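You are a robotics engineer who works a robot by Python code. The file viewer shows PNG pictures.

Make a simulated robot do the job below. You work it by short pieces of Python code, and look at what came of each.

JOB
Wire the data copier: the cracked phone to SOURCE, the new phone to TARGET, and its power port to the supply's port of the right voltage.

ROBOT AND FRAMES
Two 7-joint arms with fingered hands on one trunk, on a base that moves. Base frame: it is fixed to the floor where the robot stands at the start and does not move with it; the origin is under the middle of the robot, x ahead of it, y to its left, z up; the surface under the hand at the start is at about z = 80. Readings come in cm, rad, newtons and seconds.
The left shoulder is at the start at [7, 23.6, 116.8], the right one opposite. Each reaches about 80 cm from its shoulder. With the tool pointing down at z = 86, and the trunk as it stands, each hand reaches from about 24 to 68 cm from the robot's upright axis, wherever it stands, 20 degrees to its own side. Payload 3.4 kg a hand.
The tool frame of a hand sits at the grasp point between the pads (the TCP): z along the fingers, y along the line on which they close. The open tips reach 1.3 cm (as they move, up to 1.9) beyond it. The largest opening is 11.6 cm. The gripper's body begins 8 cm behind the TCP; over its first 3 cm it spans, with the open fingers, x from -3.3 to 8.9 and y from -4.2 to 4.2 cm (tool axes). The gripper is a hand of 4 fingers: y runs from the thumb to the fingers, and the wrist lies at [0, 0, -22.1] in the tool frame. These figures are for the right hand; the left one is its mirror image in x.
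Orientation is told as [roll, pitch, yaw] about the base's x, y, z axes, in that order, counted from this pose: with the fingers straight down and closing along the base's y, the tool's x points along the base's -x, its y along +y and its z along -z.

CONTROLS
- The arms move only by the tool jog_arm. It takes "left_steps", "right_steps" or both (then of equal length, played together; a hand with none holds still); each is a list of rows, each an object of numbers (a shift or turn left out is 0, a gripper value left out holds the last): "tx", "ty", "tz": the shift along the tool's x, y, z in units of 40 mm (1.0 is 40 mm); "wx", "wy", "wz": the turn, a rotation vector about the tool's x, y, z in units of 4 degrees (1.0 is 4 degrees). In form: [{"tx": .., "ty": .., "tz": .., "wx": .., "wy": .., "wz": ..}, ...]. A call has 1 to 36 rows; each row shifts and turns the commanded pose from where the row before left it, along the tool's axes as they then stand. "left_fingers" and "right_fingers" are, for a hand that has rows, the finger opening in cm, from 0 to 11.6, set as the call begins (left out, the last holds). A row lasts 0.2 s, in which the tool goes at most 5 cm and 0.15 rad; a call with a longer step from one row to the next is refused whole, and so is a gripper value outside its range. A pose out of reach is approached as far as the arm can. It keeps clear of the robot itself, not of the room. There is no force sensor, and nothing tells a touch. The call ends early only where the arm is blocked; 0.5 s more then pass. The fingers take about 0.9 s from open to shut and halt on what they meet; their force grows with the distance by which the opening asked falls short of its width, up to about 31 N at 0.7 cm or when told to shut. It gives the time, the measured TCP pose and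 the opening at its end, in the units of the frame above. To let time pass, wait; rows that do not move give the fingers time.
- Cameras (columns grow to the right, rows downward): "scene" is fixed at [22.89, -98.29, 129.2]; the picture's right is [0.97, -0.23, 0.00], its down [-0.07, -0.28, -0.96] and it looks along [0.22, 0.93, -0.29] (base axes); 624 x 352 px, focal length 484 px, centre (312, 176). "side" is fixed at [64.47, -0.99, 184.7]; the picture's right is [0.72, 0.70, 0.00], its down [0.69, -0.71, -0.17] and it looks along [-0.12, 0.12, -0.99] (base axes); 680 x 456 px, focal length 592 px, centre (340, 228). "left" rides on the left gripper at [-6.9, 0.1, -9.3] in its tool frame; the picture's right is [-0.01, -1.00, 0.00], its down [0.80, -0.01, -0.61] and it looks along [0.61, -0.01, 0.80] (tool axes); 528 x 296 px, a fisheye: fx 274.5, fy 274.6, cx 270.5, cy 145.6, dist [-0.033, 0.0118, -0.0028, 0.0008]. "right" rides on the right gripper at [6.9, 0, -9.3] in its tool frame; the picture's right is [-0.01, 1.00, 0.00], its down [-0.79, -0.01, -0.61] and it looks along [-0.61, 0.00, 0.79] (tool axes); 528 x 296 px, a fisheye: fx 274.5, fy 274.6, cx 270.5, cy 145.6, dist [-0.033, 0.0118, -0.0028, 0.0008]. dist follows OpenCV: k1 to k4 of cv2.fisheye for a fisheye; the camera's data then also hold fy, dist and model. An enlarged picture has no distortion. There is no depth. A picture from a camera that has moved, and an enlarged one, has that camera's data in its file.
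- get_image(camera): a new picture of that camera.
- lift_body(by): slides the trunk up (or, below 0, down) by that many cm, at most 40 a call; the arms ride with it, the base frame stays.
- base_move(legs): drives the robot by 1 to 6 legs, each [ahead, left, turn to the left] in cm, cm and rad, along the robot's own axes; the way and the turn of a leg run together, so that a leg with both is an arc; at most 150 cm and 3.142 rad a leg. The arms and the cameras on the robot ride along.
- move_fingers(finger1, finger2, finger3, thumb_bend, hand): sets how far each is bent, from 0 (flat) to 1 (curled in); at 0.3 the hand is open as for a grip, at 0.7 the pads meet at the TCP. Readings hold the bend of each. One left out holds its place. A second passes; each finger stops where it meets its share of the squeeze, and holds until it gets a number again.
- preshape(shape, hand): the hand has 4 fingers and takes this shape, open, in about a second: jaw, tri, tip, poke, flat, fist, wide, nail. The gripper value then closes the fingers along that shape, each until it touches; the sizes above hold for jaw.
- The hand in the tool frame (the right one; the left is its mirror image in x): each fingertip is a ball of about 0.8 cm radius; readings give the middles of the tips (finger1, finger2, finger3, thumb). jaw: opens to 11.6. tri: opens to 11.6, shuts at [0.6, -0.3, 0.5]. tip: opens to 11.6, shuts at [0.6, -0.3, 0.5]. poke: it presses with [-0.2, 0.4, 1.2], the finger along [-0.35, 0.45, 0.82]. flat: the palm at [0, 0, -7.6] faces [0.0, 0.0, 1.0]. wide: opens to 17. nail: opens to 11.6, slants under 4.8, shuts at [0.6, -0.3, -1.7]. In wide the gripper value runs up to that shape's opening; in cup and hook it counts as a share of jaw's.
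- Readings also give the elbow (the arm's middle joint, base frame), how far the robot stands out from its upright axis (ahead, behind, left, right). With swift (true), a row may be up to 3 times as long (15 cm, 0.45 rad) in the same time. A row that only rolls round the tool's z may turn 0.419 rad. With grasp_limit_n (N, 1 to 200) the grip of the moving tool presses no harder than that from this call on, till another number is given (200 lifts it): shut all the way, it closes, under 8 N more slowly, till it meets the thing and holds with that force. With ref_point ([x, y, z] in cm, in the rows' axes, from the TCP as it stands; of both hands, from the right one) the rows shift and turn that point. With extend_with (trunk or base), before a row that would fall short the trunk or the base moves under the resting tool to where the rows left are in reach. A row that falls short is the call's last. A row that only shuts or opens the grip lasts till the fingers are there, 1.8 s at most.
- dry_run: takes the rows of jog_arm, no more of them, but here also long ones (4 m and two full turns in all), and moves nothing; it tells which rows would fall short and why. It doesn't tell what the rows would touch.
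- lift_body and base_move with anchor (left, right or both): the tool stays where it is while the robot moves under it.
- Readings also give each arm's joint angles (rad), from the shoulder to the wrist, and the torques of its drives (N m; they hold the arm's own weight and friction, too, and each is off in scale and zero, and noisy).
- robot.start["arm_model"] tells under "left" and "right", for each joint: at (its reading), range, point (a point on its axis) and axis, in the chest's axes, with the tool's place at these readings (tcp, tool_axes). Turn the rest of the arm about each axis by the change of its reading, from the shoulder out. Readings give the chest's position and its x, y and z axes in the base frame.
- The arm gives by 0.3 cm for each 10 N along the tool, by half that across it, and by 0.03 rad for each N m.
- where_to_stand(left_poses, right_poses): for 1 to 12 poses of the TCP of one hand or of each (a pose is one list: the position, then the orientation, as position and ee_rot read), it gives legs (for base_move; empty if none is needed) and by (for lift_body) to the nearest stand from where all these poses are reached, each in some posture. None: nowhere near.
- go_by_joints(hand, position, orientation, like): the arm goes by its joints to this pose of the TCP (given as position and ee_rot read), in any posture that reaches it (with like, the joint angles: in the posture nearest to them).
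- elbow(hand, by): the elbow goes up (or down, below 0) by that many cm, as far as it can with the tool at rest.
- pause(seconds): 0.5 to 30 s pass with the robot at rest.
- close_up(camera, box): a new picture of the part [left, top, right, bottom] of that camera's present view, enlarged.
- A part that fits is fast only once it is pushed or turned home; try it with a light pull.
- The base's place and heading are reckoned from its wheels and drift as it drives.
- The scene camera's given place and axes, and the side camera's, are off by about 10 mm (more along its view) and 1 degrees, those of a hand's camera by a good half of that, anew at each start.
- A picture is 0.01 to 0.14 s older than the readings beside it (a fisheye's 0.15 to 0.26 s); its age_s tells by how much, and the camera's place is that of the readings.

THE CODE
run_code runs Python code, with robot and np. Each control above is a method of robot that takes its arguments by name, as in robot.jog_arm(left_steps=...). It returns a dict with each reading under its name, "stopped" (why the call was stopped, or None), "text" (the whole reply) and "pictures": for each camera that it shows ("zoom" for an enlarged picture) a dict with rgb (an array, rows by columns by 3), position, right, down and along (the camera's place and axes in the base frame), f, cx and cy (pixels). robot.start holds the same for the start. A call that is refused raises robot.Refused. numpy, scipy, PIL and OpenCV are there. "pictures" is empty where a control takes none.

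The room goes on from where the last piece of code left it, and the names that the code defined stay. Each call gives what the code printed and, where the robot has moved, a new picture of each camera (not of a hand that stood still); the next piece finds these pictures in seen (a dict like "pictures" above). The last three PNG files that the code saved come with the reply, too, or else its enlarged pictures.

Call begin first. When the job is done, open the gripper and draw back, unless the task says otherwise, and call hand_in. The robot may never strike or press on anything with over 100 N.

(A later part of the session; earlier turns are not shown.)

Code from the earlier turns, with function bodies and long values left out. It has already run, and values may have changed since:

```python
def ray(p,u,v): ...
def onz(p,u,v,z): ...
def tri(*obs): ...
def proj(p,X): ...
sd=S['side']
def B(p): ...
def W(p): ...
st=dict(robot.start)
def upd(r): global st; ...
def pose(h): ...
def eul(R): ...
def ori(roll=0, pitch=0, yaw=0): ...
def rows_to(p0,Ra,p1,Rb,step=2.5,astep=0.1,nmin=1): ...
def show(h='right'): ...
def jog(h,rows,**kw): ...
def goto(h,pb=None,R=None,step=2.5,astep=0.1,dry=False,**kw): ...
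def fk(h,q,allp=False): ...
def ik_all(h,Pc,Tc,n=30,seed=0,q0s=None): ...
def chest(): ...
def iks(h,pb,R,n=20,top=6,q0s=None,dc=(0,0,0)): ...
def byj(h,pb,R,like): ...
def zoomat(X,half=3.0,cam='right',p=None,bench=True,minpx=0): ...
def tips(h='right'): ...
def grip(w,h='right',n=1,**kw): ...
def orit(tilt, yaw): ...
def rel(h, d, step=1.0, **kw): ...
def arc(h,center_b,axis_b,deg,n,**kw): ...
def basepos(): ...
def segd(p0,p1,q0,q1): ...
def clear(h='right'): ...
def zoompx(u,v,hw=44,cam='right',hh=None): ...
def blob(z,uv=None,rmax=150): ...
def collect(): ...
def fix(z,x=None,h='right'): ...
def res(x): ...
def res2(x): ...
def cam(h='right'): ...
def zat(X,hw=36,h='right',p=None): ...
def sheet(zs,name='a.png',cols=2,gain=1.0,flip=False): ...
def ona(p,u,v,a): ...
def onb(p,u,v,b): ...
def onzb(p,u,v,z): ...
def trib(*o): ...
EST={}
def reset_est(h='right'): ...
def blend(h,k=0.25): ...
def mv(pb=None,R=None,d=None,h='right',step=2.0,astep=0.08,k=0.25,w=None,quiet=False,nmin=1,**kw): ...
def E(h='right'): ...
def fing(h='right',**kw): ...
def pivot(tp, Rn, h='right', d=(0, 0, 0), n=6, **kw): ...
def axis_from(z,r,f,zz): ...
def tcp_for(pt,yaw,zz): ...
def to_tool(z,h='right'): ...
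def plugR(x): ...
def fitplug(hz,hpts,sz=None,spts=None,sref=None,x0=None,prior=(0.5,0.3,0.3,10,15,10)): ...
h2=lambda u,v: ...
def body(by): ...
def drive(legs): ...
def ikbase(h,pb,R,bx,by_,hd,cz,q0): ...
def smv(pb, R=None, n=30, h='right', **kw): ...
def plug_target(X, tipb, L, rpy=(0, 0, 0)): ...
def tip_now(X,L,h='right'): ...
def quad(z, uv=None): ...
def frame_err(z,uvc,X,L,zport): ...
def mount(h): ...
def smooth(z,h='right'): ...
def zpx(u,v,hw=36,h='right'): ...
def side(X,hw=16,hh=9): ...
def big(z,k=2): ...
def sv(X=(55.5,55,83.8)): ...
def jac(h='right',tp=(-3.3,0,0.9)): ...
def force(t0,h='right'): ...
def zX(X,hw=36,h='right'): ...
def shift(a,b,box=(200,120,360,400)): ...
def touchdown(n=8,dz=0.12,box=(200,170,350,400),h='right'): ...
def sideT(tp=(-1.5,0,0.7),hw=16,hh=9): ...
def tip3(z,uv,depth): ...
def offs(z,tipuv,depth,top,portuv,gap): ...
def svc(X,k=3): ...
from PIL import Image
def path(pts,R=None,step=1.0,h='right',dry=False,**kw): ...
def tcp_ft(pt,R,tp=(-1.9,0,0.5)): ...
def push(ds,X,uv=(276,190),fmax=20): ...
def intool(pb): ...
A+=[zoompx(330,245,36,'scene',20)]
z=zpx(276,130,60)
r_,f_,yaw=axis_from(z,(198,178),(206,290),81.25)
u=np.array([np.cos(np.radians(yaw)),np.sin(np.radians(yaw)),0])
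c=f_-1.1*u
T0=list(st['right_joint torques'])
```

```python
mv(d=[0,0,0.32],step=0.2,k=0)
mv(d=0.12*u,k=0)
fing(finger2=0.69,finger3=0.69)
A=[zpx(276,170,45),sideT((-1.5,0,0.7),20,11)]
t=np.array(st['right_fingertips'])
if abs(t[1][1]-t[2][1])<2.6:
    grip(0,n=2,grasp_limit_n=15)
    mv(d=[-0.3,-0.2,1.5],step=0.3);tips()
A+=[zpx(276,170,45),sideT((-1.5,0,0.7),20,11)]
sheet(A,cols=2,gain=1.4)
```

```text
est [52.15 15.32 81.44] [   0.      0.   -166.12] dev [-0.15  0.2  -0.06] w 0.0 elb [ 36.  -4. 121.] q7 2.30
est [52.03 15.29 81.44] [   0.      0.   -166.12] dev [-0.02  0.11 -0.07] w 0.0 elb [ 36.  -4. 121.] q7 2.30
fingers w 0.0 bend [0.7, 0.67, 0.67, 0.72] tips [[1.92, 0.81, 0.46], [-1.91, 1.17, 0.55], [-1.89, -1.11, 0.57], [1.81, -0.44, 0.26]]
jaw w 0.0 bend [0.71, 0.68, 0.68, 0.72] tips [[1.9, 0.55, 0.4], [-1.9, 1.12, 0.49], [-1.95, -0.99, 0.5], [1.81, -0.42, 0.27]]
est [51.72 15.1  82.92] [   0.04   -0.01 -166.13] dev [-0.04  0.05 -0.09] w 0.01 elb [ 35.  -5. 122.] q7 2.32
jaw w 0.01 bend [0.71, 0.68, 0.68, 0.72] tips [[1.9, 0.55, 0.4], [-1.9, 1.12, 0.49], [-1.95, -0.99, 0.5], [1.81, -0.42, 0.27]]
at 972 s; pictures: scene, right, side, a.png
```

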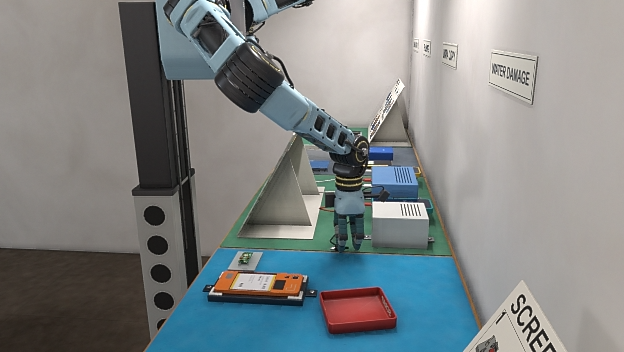

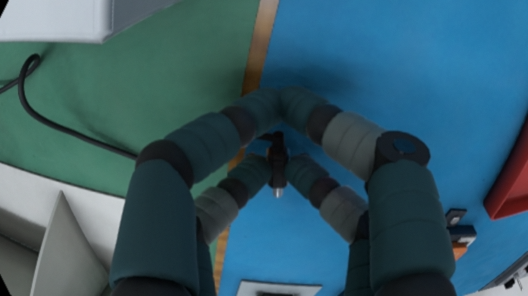

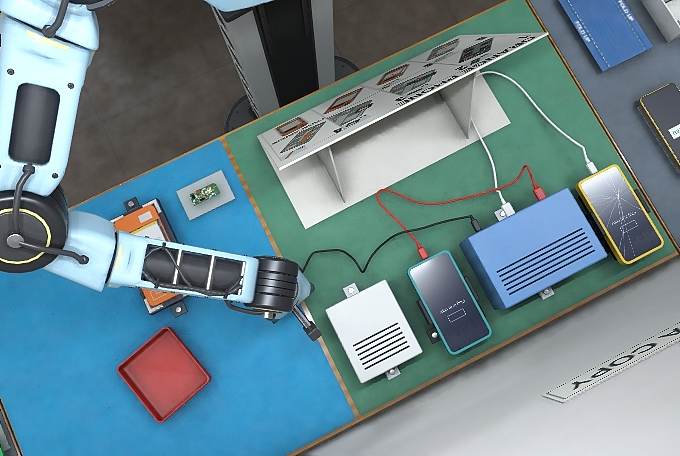

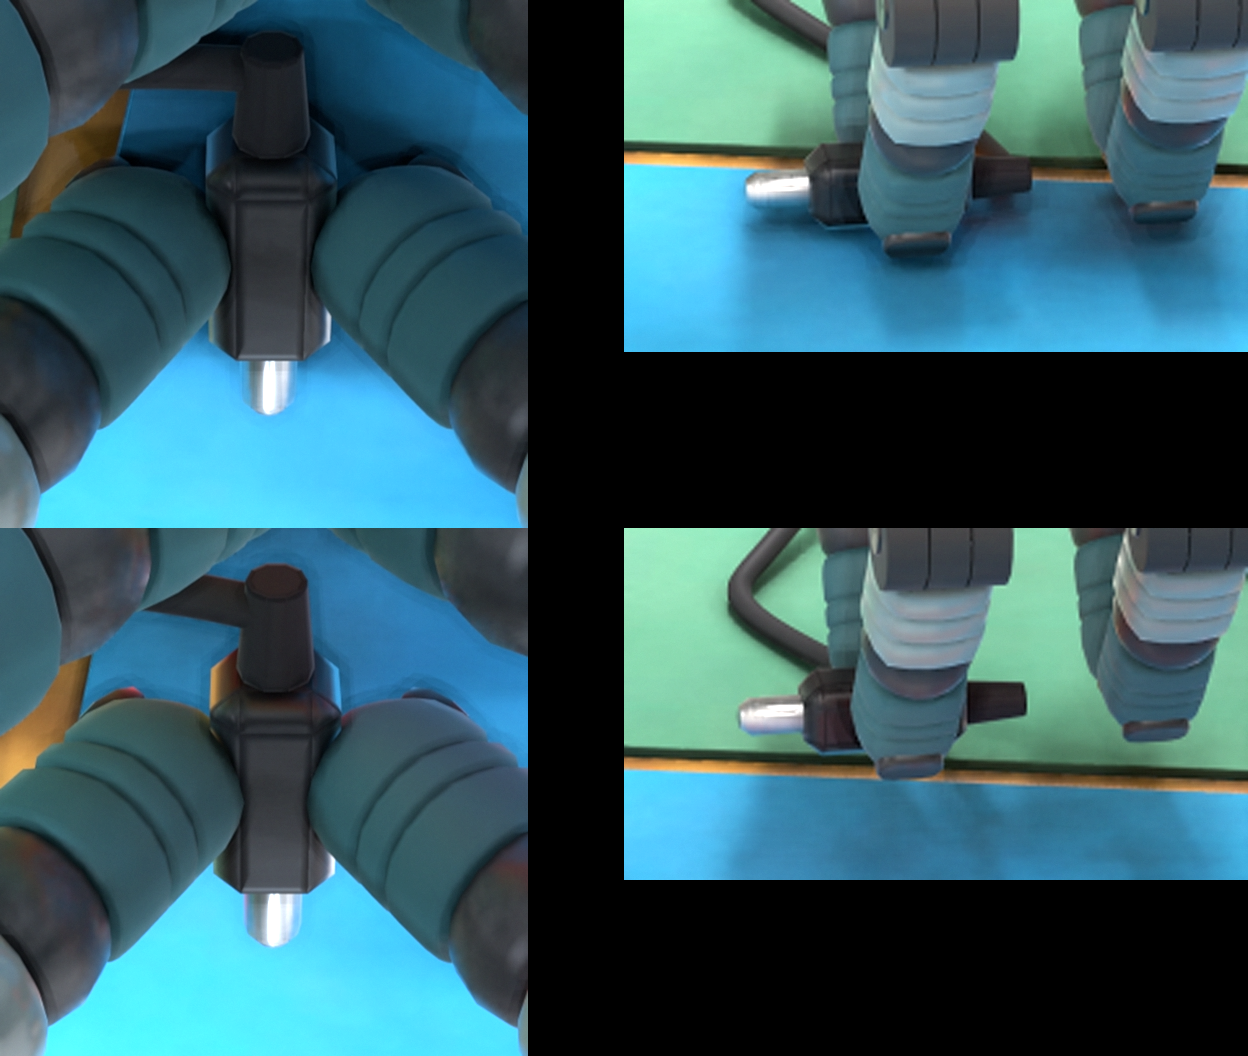

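```python
smv([49,15,88.5],ori(0,0,-130),n=14)
smv([48.5,17,88.5],ori(0,0,-30),n=24)
clear()
smv([50.0,22.6,85.0],ori(0,0,0),n=14)
tips();clear()
X=[55.0,22.4,84.0]
z=zpx(278,215,70);s=side(X,18,10)
sheet([z,s],cols=2,gain=1.2)
```

```text
right t 974.9 bench p [48.99 15.02 88.43] rpy [   0.34    0.23 -130.07] w 0.01 elbow [ 34.47  -7.71 125.54] wrist [ 48.83  15.03 110.53] q [ 0.99  1.07 -1.68  1.94  1.03 -1.11  1.81]
right t 980.1 bench p [48.65 17.08 88.74] rpy [  0.06   0.11 -30.2 ] w 0.01 elbow [ 36.63  -6.32 126.41] wrist [ 48.68  17.04 110.84] q [ 1.15  1.01 -1.87  1.95  1.07 -1.07  0.15]
to sign top: forearm axis 13.3  hand axis 12.4
right t 983.3 bench p [49.99 22.62 84.95] rpy [-0.    0.23 -0.3 ] w 0.01 elbow [ 40.32  -0.83 123.76] wrist [ 50.08  22.62 107.05] q [ 1.12  0.75 -1.91  1.75  1.07 -1.03 -0.28]
jaw w 0.01 bend [0.71, 0.68, 0.68, 0.72] tips [[1.9, 0.55, 0.4], [-1.9, 1.12, 0.49], [-1.95, -0.99, 0.5], [1.81, -0.42, 0.27]]
to sign top: forearm axis 12.3  hand axis 13.2
at 983 s; pictures: scene, right, side, a.png
```

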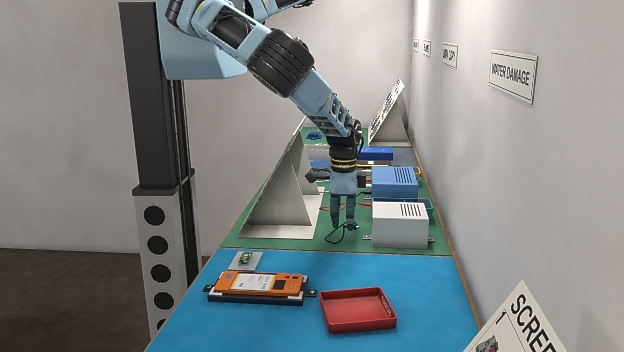

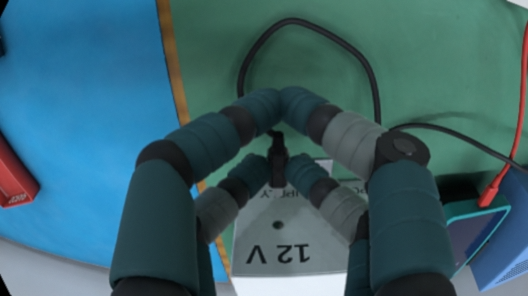

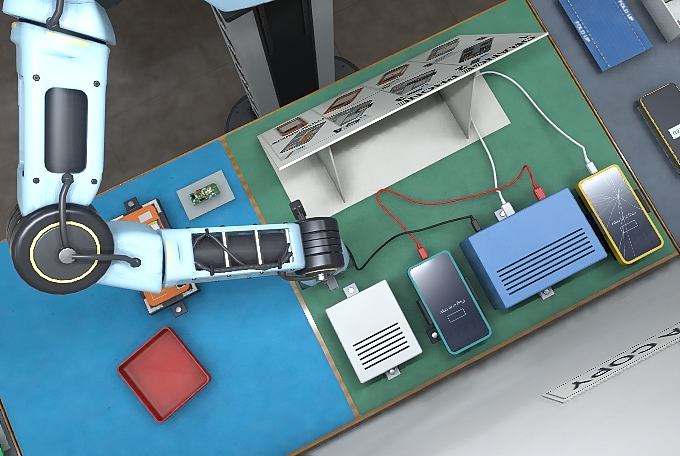

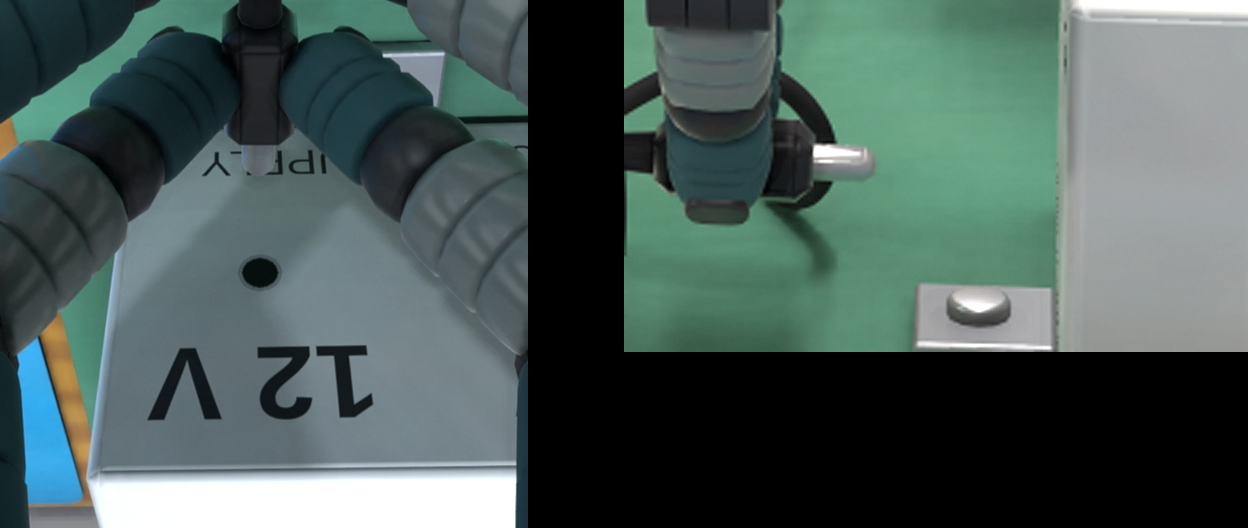

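```python
m=offs(z,(258,168),15.2,0.0,(260,272),2.75)
pivot((-4.2,0,0.85),ori(0,-2.5,0),d=(0.8,m[1],m[2]),n=5)
mv(d=[1.35,0,0],step=0.25,k=0)
z=zpx(278,195,36);s=side(X,13,7)
sheet([z,s],cols=2,gain=1.2)
```

```text
tip [54.17 22.67 84.18] port [56.92 22.72 84.26] move [2.75 0.06 0.08]
est [50.76 22.66 84.88] [ 0.  -2.5 -0. ] dev [-0.05  0.11 -0.08]
est [52.11 22.66 84.88] [ 0.  -2.5 -0. ] dev [-0.11  0.03 -0.06] w 0.01 elb [ 41.  -0. 124.] q7 -0.29
at 986 s; pictures: scene, right, side, a.png
```

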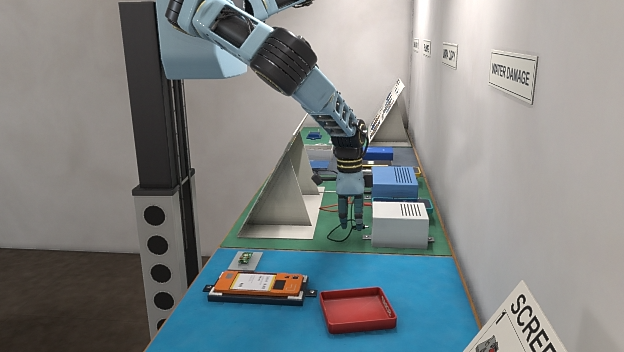

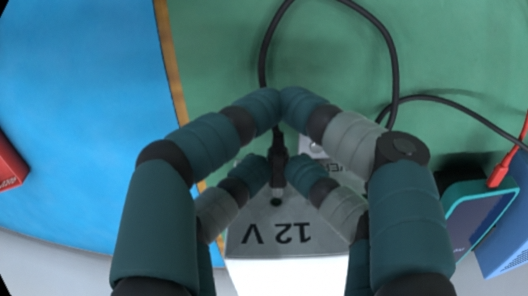

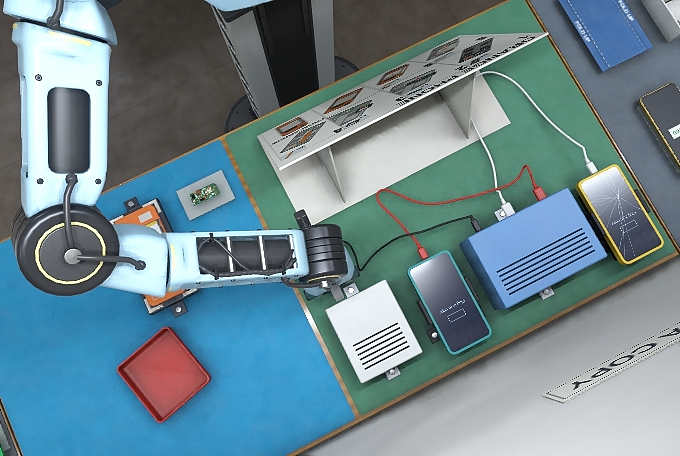

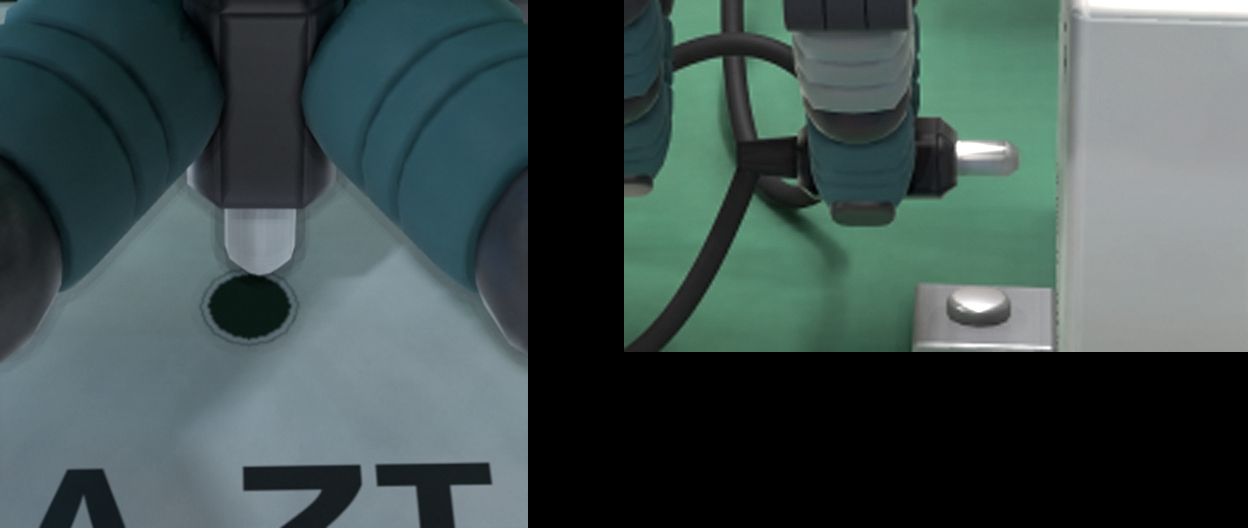

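```python
m=offs(z,(259.5,259),15.2,0.0,(249.5,307),0.59)
mv(d=[0.35,m[1],m[2]-0.06],step=0.15,k=0)
A=[zpx(278,195,36),side(X,13,7)]
T0=list(st['right_joint torques'])
push([0.2,0.2,0.2,0.2],X,uv=(278,195),fmax=7)
sheet(A+[zpx(278,195,36),side(X,13,7)],cols=2,gain=1.2)
```

```text
tip [56.33 22.73 84.28] port [56.92 22.65 84.29] move [ 0.59 -0.08  0.01]
est [52.46 22.58 84.84] [ 0.  -2.5 -0. ] dev [-0.13  0.05 -0.15] w 0.01 elb [ 41.  -0. 124.] q7 -0.30
[52.66 22.58 84.84] dev [-0.06  0.05 -0.09]   force on the world ~ [-0.2 -0.3  1. ]
[52.86 22.58 84.84] dev [-0.1  -0.01 -0.15]   force on the world ~ [ 0.4 -0.5  1.2]
[53.06 22.58 84.84] dev [-0.15  0.08 -0.02]   force on the world ~ [ 1.9 -0.6  1.9]
[53.26 22.58 84.84] dev [-0.38  0.03  0.07]   force on the world ~ [ 3.9 -0.1  1.1]
at 990 s; pictures: scene, right, side, a.png
```

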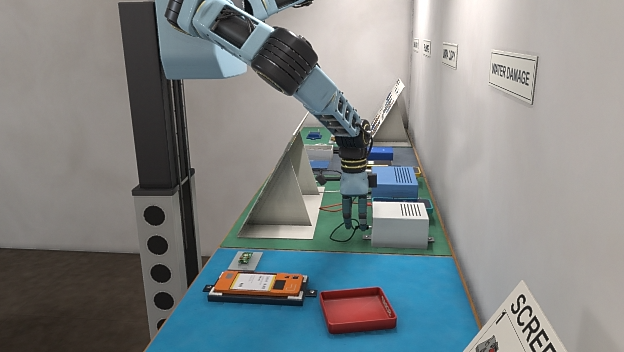

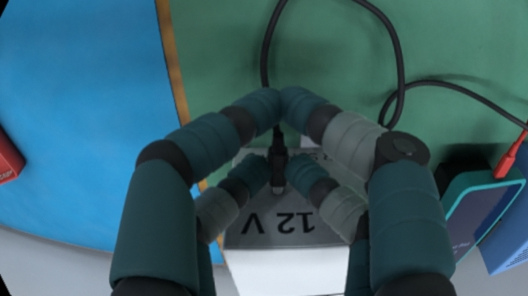

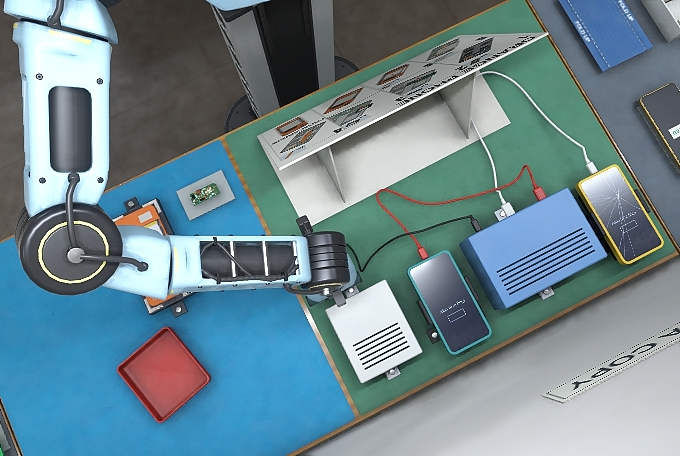

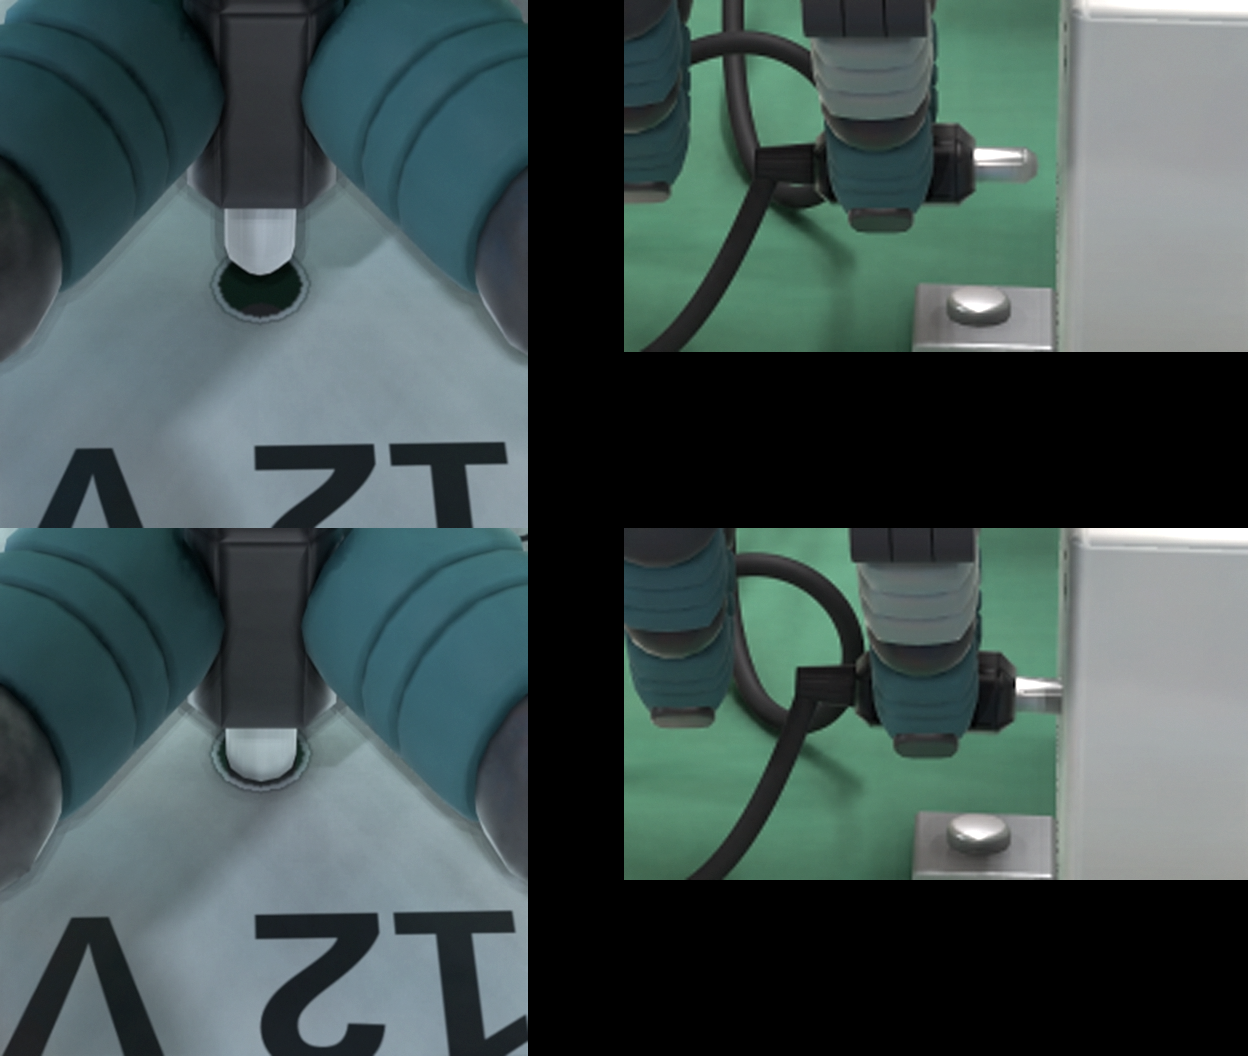

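```python
push([[0.2,0,-0.08],[0.2,0,-0.08],[0.2,0,-0.06],[0.2,0,-0.04],0.2,0.2,0.2],X,uv=(278,195),fmax=13.5)
```

```text
[53.46 22.58 84.76] dev [-0.36  0.08  0.08]   force on the world ~ [5.9 0.4 0.9]
[53.66 22.58 84.68] dev [-0.42  0.14  0.19]   force on the world ~ [ 8.3  0.3 -0.8]
[53.86 22.58 84.62] dev [-0.6   0.02  0.03]   force on the world ~ [11.5  0.6 -1.7]
[54.06 22.58 84.58] dev [-0.53 -0.02  0.13]   force on the world ~ [10.4  0.5 -1.7]
[54.26 22.58 84.58] dev [-0.46  0.09  0.15]   force on the world ~ [10.8  1.3 -1.1]
[54.46 22.58 84.58] dev [-0.78  0.03  0.16]   force on the world ~ [13.   0.9 -0.7]
  (off by [-0.82 -0.01  0.19] )
[54.66 22.58 84.58] dev [-0.82 -0.01  0.19]   force on the world ~ [14.9  2.1 -1.6]
at 995 s; pictures: scene, right, side, a.png
```

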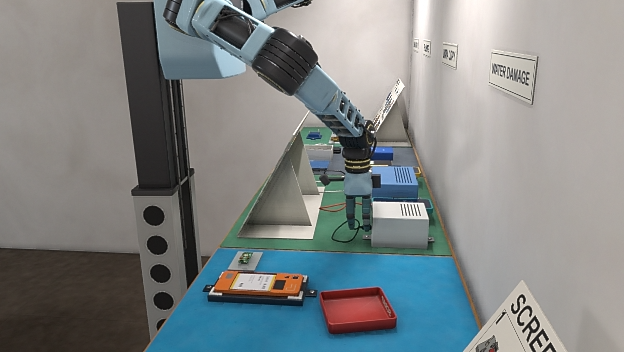

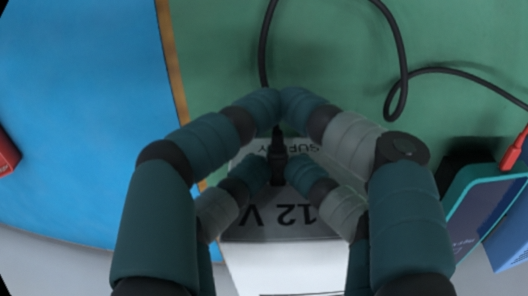

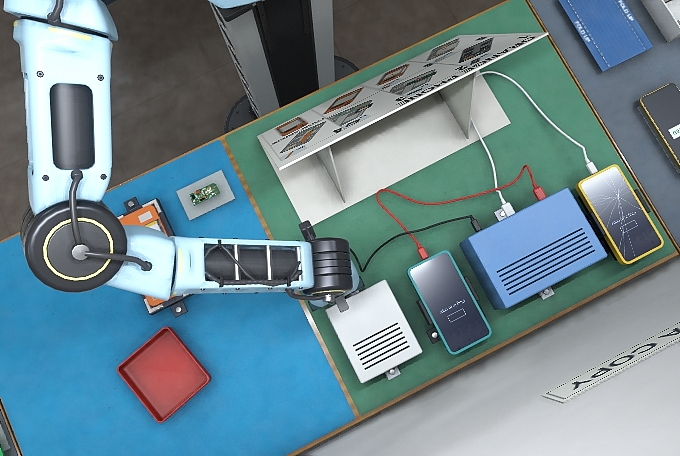

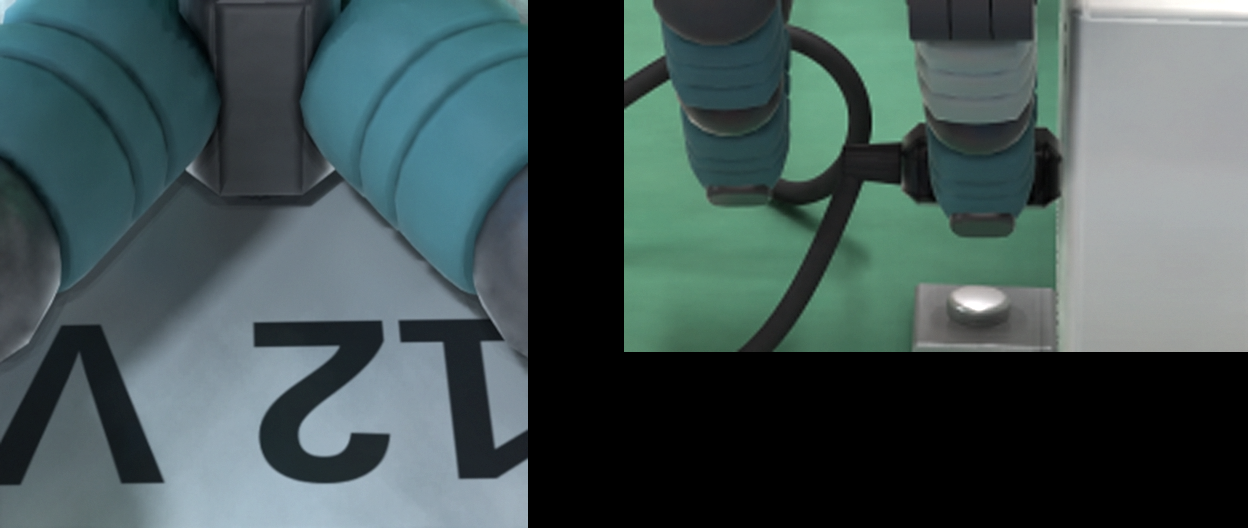

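```python
s0=side(X,13,7)
push([[-0.45,0,0.06],[-0.4,0,0.05],-0.2,-0.15],X,uv=(278,195),fmax=30)
s1=side(X,13,7)
push([0.42,0.3],X,uv=(278,195),fmax=30)
push([-0.33],X,uv=(278,195),fmax=30)
grip(2.2,n=3)
mv(d=[-0.4,0,1.5],step=0.35)
mv(d=[-1.0,0,7.0],step=0.8)
s2=side(X,13,7)
sheet([s0,s1,s2],cols=2,gain=1.2)
```

```text
[54.21 22.58 84.64] dev [-0.35 -0.02  0.13]   force on the world ~ [ 8.6  1.4 -0.7]
[53.81 22.58 84.69] dev [-0.01 -0.03  0.08]   force on the world ~ [ 3.   0.2 -0.5]
[53.61 22.58 84.69] dev [0.18 0.04 0.18]   force on the world ~ [-2.4  0.3  0. ]
[53.46 22.58 84.69] dev [0.29 0.05 0.17]   force on the world ~ [-5.6  0.2  0.9]
[53.88 22.58 84.69] dev [-0.05  0.03  0.16]   force on the world ~ [ 2.3 -0.9 -0.3]
[54.18 22.58 84.69] dev [-0.38 -0.03  0.1 ]   force on the world ~ [ 7.9 -0.5 -0. ]
[53.85 22.58 84.69] dev [-0.08 -0.02  0.11]   force on the world ~ [ 4.8 -0.1 -0. ]
jaw w 2.14 bend [0.63, 0.62, 0.62, 0.63] tips [[1.88, 1.88, 0.58], [-1.88, 1.85, 0.55], [-1.9, -2.03, 0.54], [1.83, -2.01, 0.49]]
est [53.47 22.62 86.22] [ 0.07 -2.52  0.04] dev [0.06 0.18 0.14] w 2.14 elb [ 41.  -0. 125.] q7 -0.33
est [52.43 22.59 93.24] [ 0.13 -2.53  0.07] dev [-0.17 -0.15  0.07] w 2.14 elb [ 40.  -3. 128.] q7 -0.29
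at 1007 s; pictures: scene, right, side, a.png
```

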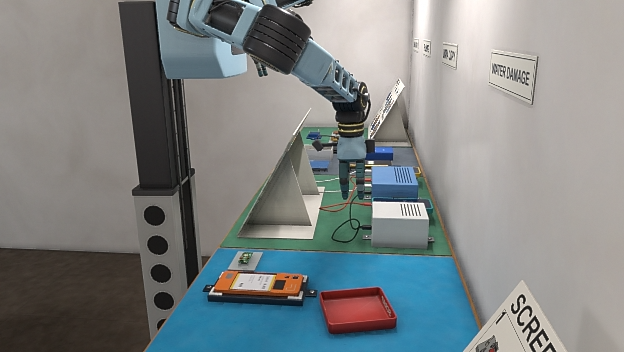

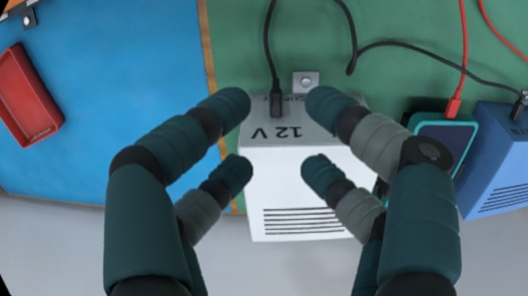

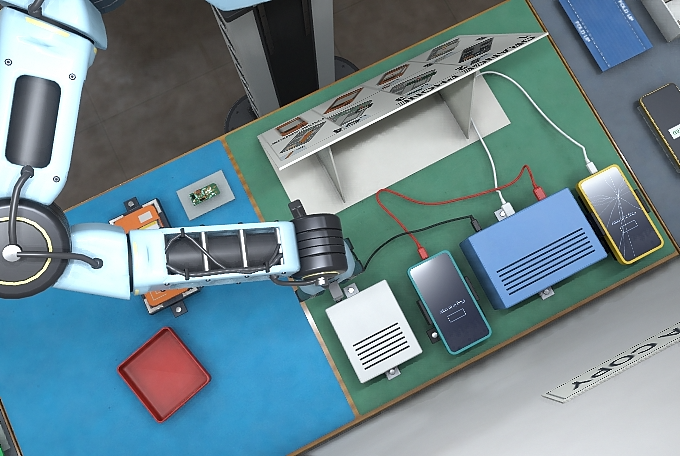

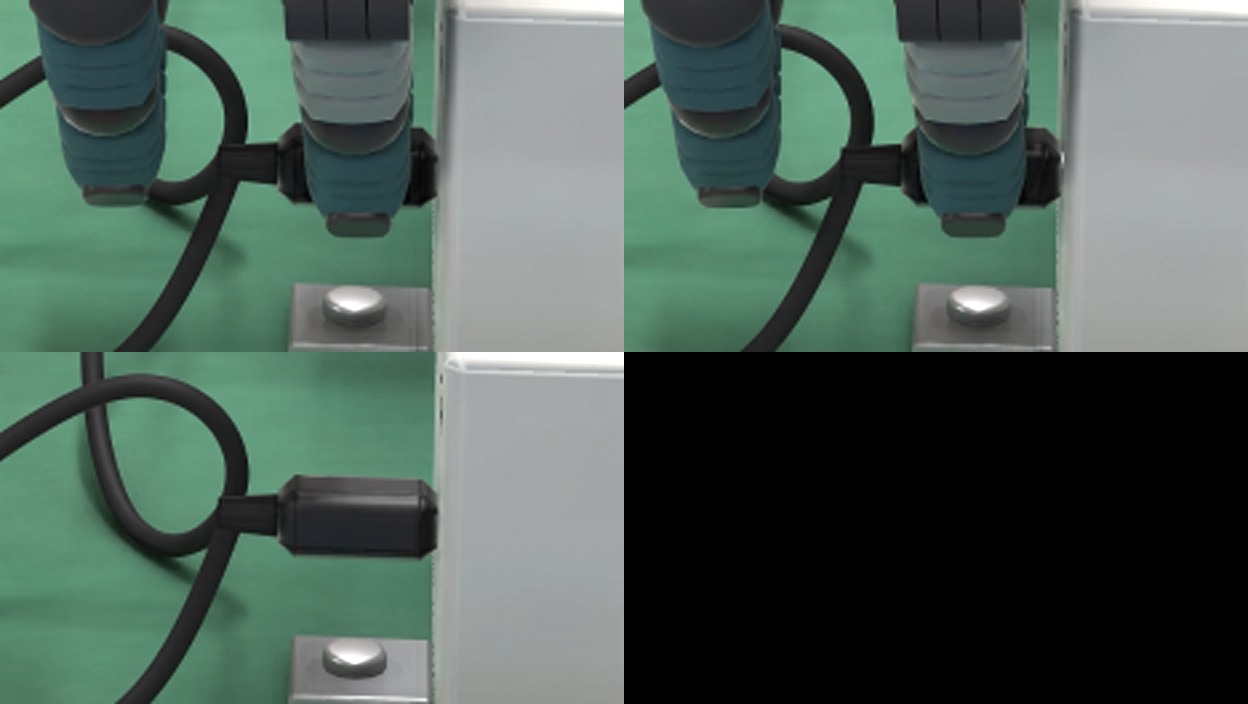

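```python
smv([51,20,104],ori(0,0,0),n=12)
smv([48,18,113],ori(0,0,0),n=12)
clear()
drive([[0,0,np.radians(-5.4)],[-23,8,0]])
p=robot.get_image(camera='side')['pictures']['side']
Image.fromarray(p['rgb']).resize((1360,912),Image.BICUBIC).save('a.png')
```

```text
right t 1010.2 bench p [ 50.95  19.85 104.02] rpy [-0.    0.06  0.05] w 2.14 elbow [ 37.55  -6.96 132.51] wrist [ 50.98  19.85 126.12] q [ 1.47  1.05 -1.74  2.14  1.38 -1.38 -0.36]
right t 1012.9 bench p [ 47.99  18.11 112.9 ] rpy [-0.    0.06  0.05] w 2.14 elbow [ 34.31  -9.68 135.29] wrist [ 48.01  18.11 135.  ] q [ 1.61  1.2  -1.59  2.32  1.58 -1.57 -0.36]
to sign top: forearm axis 30.9  hand axis 19.4
right t 1015.7 bench p [ 23.    22.36 113.13] rpy [ 0.06 -0.23 -5.57] w 2.14 elbow [  7.05  -3.62 135.27] wrist [ 22.91  22.35 135.23] q [ 1.61  1.21 -1.59  2.32  1.59 -1.57 -0.36]
base (array([-12.12,  44.73]), np.float64(-0.35245237298723653))
at 1016 s; pictures: scene, right, left, side, a.png
```

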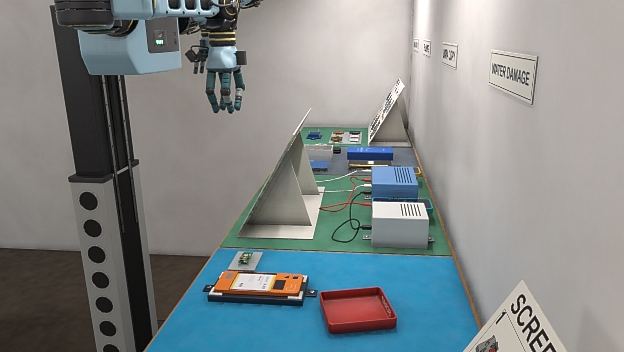

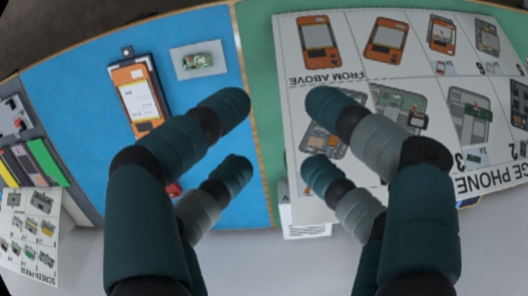

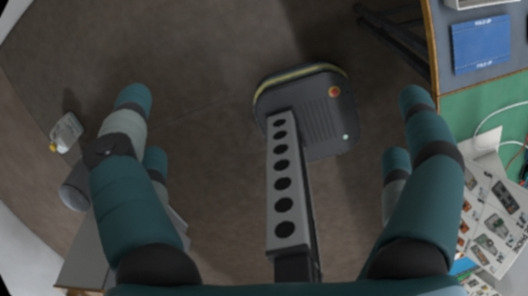

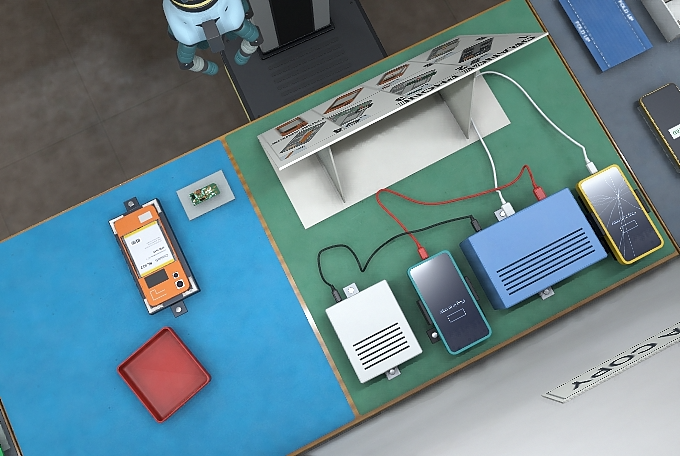

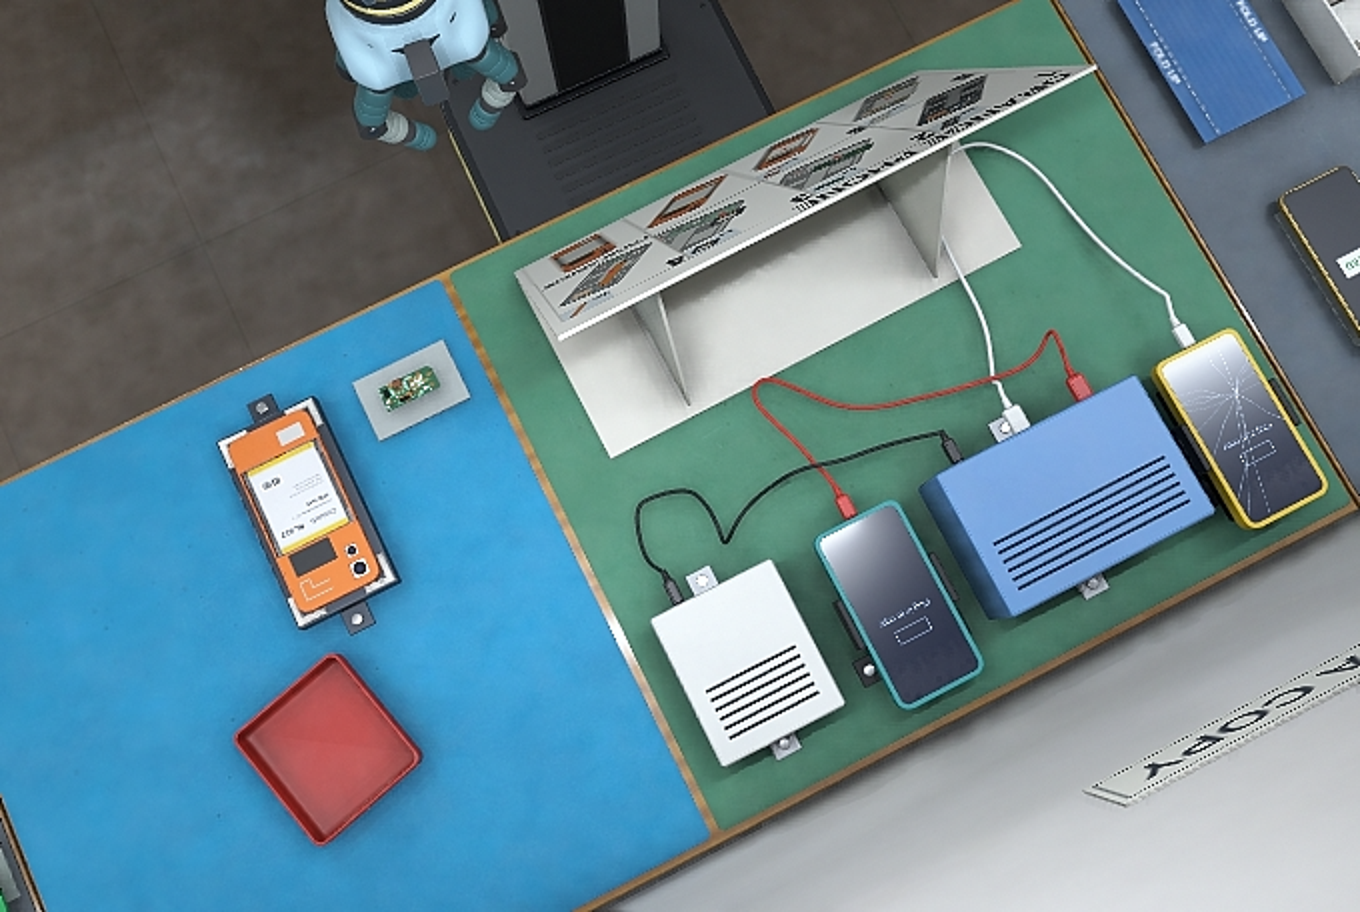

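```python
orig={'RF':((321,273),80.4),'LF':((539,185),80.4),'RN':((282,174),80.4),'TR':((302,225),106.2),'TL':((589,111),106.2)}
now={'RF':(305.5,228.5),'LF':(510.5,123),'RN':(257,136),'TR':(280,169),'TL':(548,33.5)}
for k in orig:
    o=onzb(sd,*orig[k][0],orig[k][1]);n=onzb(sd,*now[k],orig[k][1]);print(k,o,n,o-n)
a0=robot.start['pictures']['side']['rgb'];b0=robot.start['pictures']['scene']['rgb']
Image.fromarray(a0).resize((1360,912),Image.BICUBIC).save('a.png')
Image.fromarray(b0).resize((1248,704),Image.BICUBIC).save('b.png')
```

```text
RF [51.23 21.6  80.4 ] [42.85 22.64 80.4 ] [ 8.37 -1.04  0.  ]
LF [54.56 63.91 80.4 ] [42.02 65.03 80.4 ] [12.53 -1.13  0.  ]
RN [31.94 23.22 80.4 ] [23.42 22.23 80.4 ] [8.52 1.   0.  ]
TR [ 46.75  21.87 106.2 ] [ 38.41  22.58 106.2 ] [ 8.33 -0.71  0.  ]
TL [ 50.12  64.6  106.2 ] [ 37.53  65.27 106.2 ] [12.59 -0.67  0.  ]
at 1016 s; pictures: a.png, b.png
```

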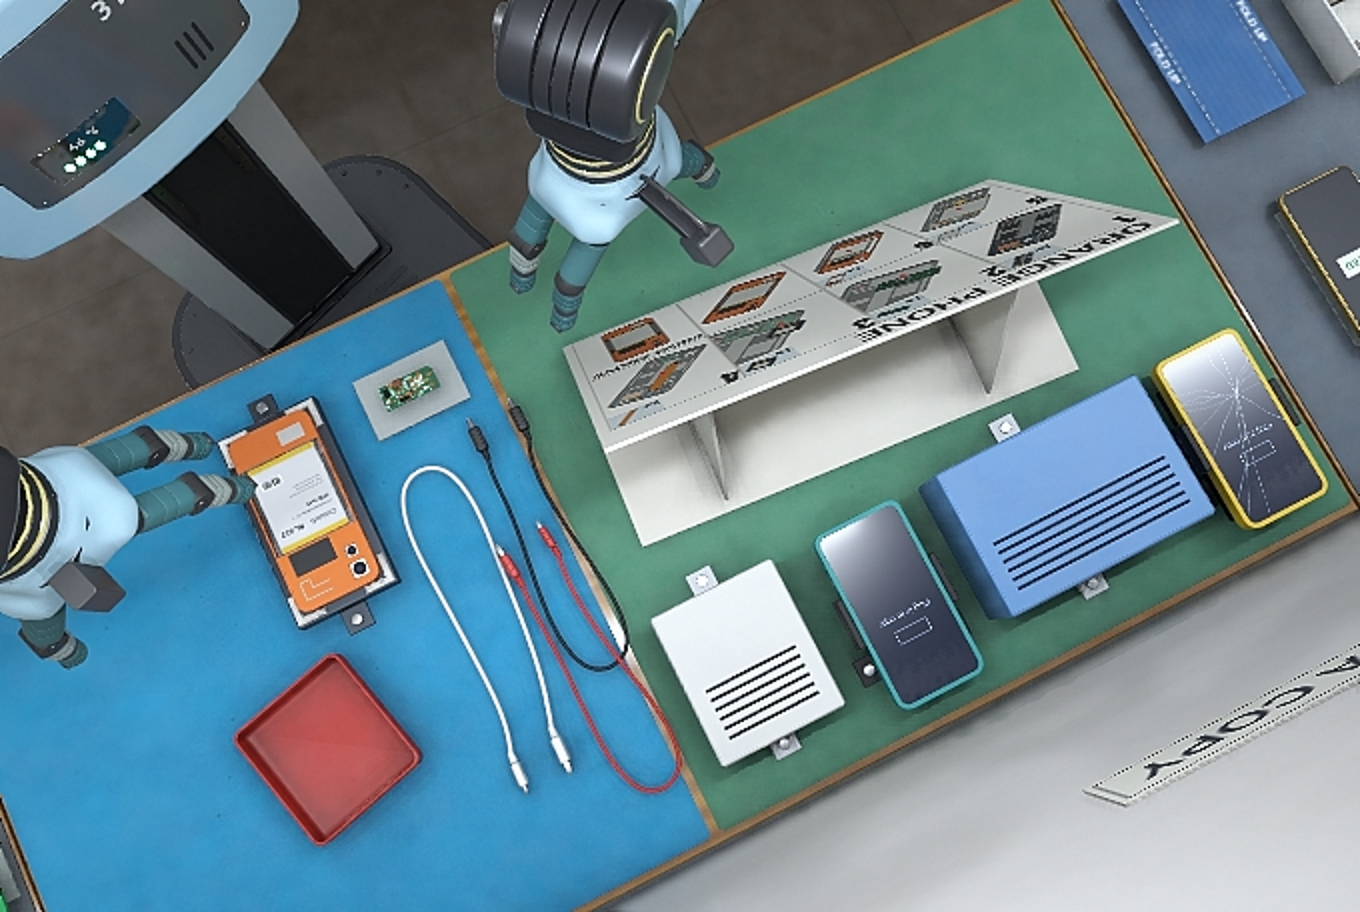

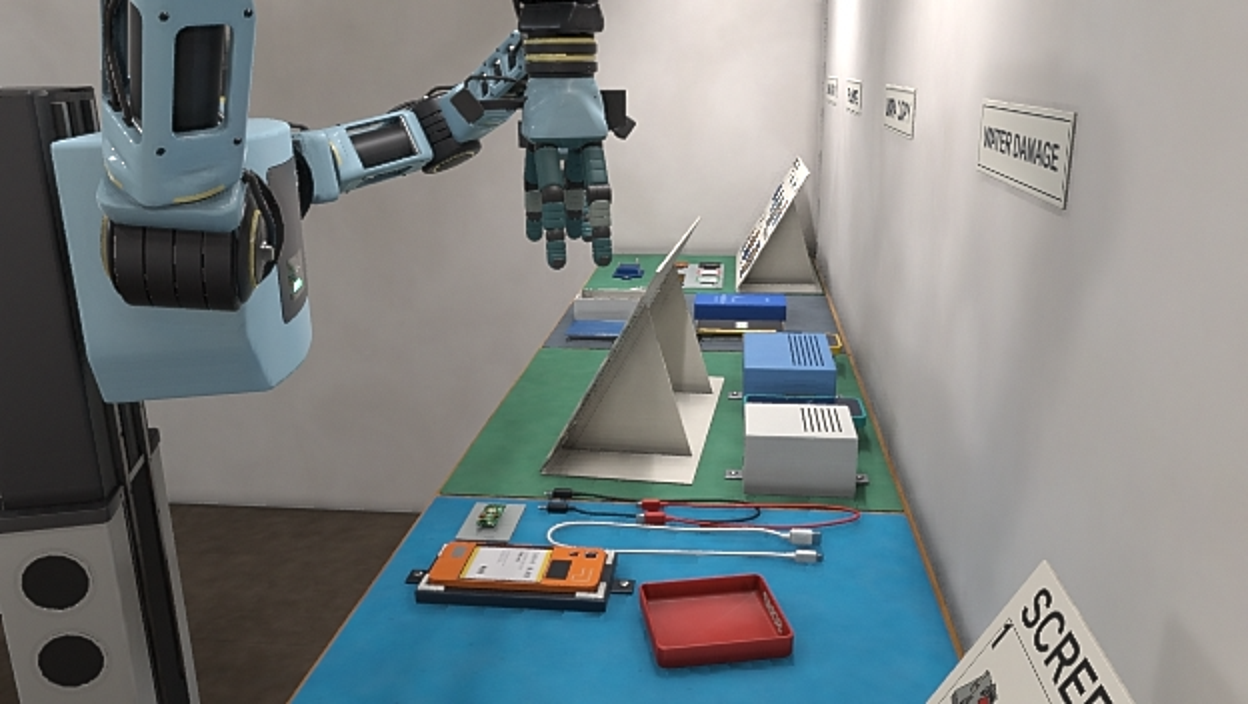

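```python
grip(11.6,n=2,grasp_limit_n=30)
smv([18,40,102],ori(0,0,0),n=20)
smv([17.5,45,86],ori(0,0,0),n=16)
z=zpx(270,150,140)
sheet([z,sideT((-1.5,0,2),45,25)],cols=2)
```

```text
jaw w 11.58 bend [0.3, 0.29, 0.3, 0.28] tips [[1.89, 6.66, 0.27], [-1.87, 6.58, 0.5], [-1.97, -6.61, 0.49], [1.89, -6.63, 0.51]]
right t 1021.1 bench p [ 18.27  39.83 101.87] rpy [-0.29  0.34  0.05] w 11.58 elbow [ 19.2    9.59 128.9 ] wrist [ 18.41  39.94 123.97] q [ 1.37  0.52 -1.76  2.18  1.26 -1.44  0.13]
right t 1024.6 bench p [17.7  44.88 85.96] rpy [-0.11  0.06 -0.24] w 11.58 elbow [ 17.64  17.05 120.59] wrist [ 17.72  44.93 108.06] q [ 1.07  0.24 -1.95  1.7   0.97 -1.2   0.1 ]
at 1025 s; pictures: scene, right, side, a.png
```

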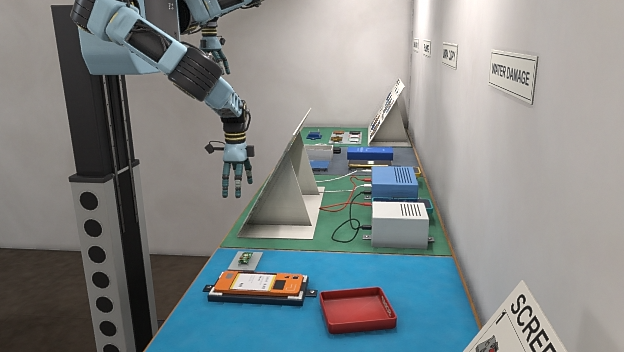

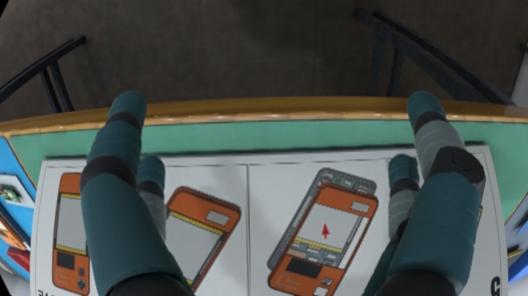

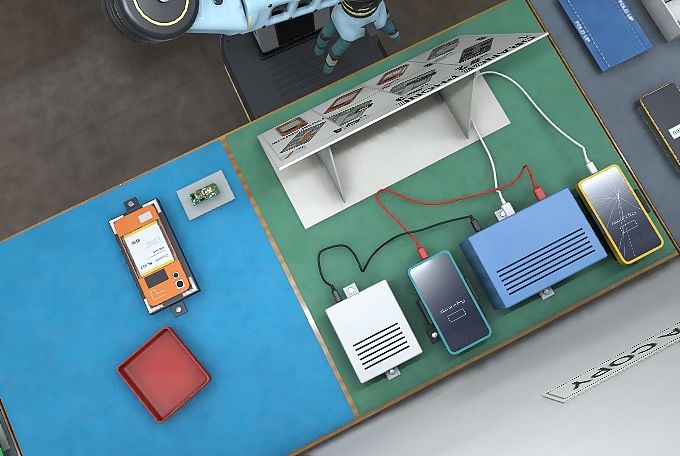

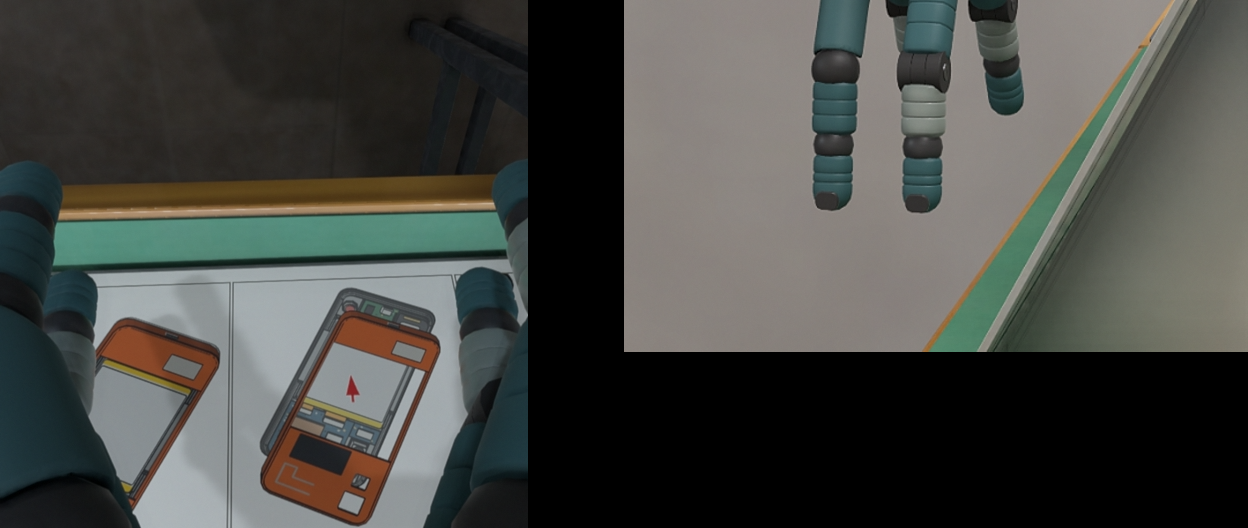

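```python
e1=onzb(z,120,269,80.4);e2=onzb(z,430,261,80.4);cm=onzb(z,231,283,81.2);print(e1,e2,cm)
yw=-np.degrees(np.arctan2(e2[0]-e1[0],e2[1]-e1[1]));print('normal yaw',yw)
af=(e1[0]+e2[0])/2
zt=82.4
# ball centre at z=81.9; the panel leans 29 deg
a_touch=af+(81.9-80.4)*np.tan(np.radians(29))-0.8/np.cos(np.radians(29))-1.9
print(a_touch)
bc=cm[1]+1.5
mv([a_touch-1.0,bc,zt],ori(0,0,yw),step=0.6)
T0=list(st['right_joint torques'])
mv([a_touch+1.5,bc,zt],ori(0,0,yw-0.5),step=0.25,k=0);force(T0)
mv([a_touch+4,bc,zt],ori(0,0,yw-1.8),step=0.25,k=0);force(T0)
sheet([zoompx(420,220,170,'side',114)],cols=1)
```

```text
[22.78 37.69 80.4 ] [22.39 52.36 80.4 ] [22.99 43.03 81.2 ]
normal yaw 1.5260029214041642
20.599876103274976
est [19.63 44.52 82.38] [-0.04  0.01  1.59] dev [ 0.13 -0.06 -0.1 ] w 11.58 elb [ 18.  18. 120.] q7 -0.02
est [22.1  44.53 82.4 ] [0.   0.   1.03] dev [-0.   -0.05 -0.11] w 11.57 elb [ 18.  18. 120.] q7 -0.10
   force on the world ~ [ 1.7 -0.5  0.8]
est [24.6  44.53 82.4 ] [ 0.    0.   -0.27] dev [-0.04 -0.02  0.  ] w 11.59 elb [ 17.  19. 120.] q7 -0.16
   force on the world ~ [ 2.  -0.7  1.2]
at 1031 s; pictures: scene, right, side, a.png
```

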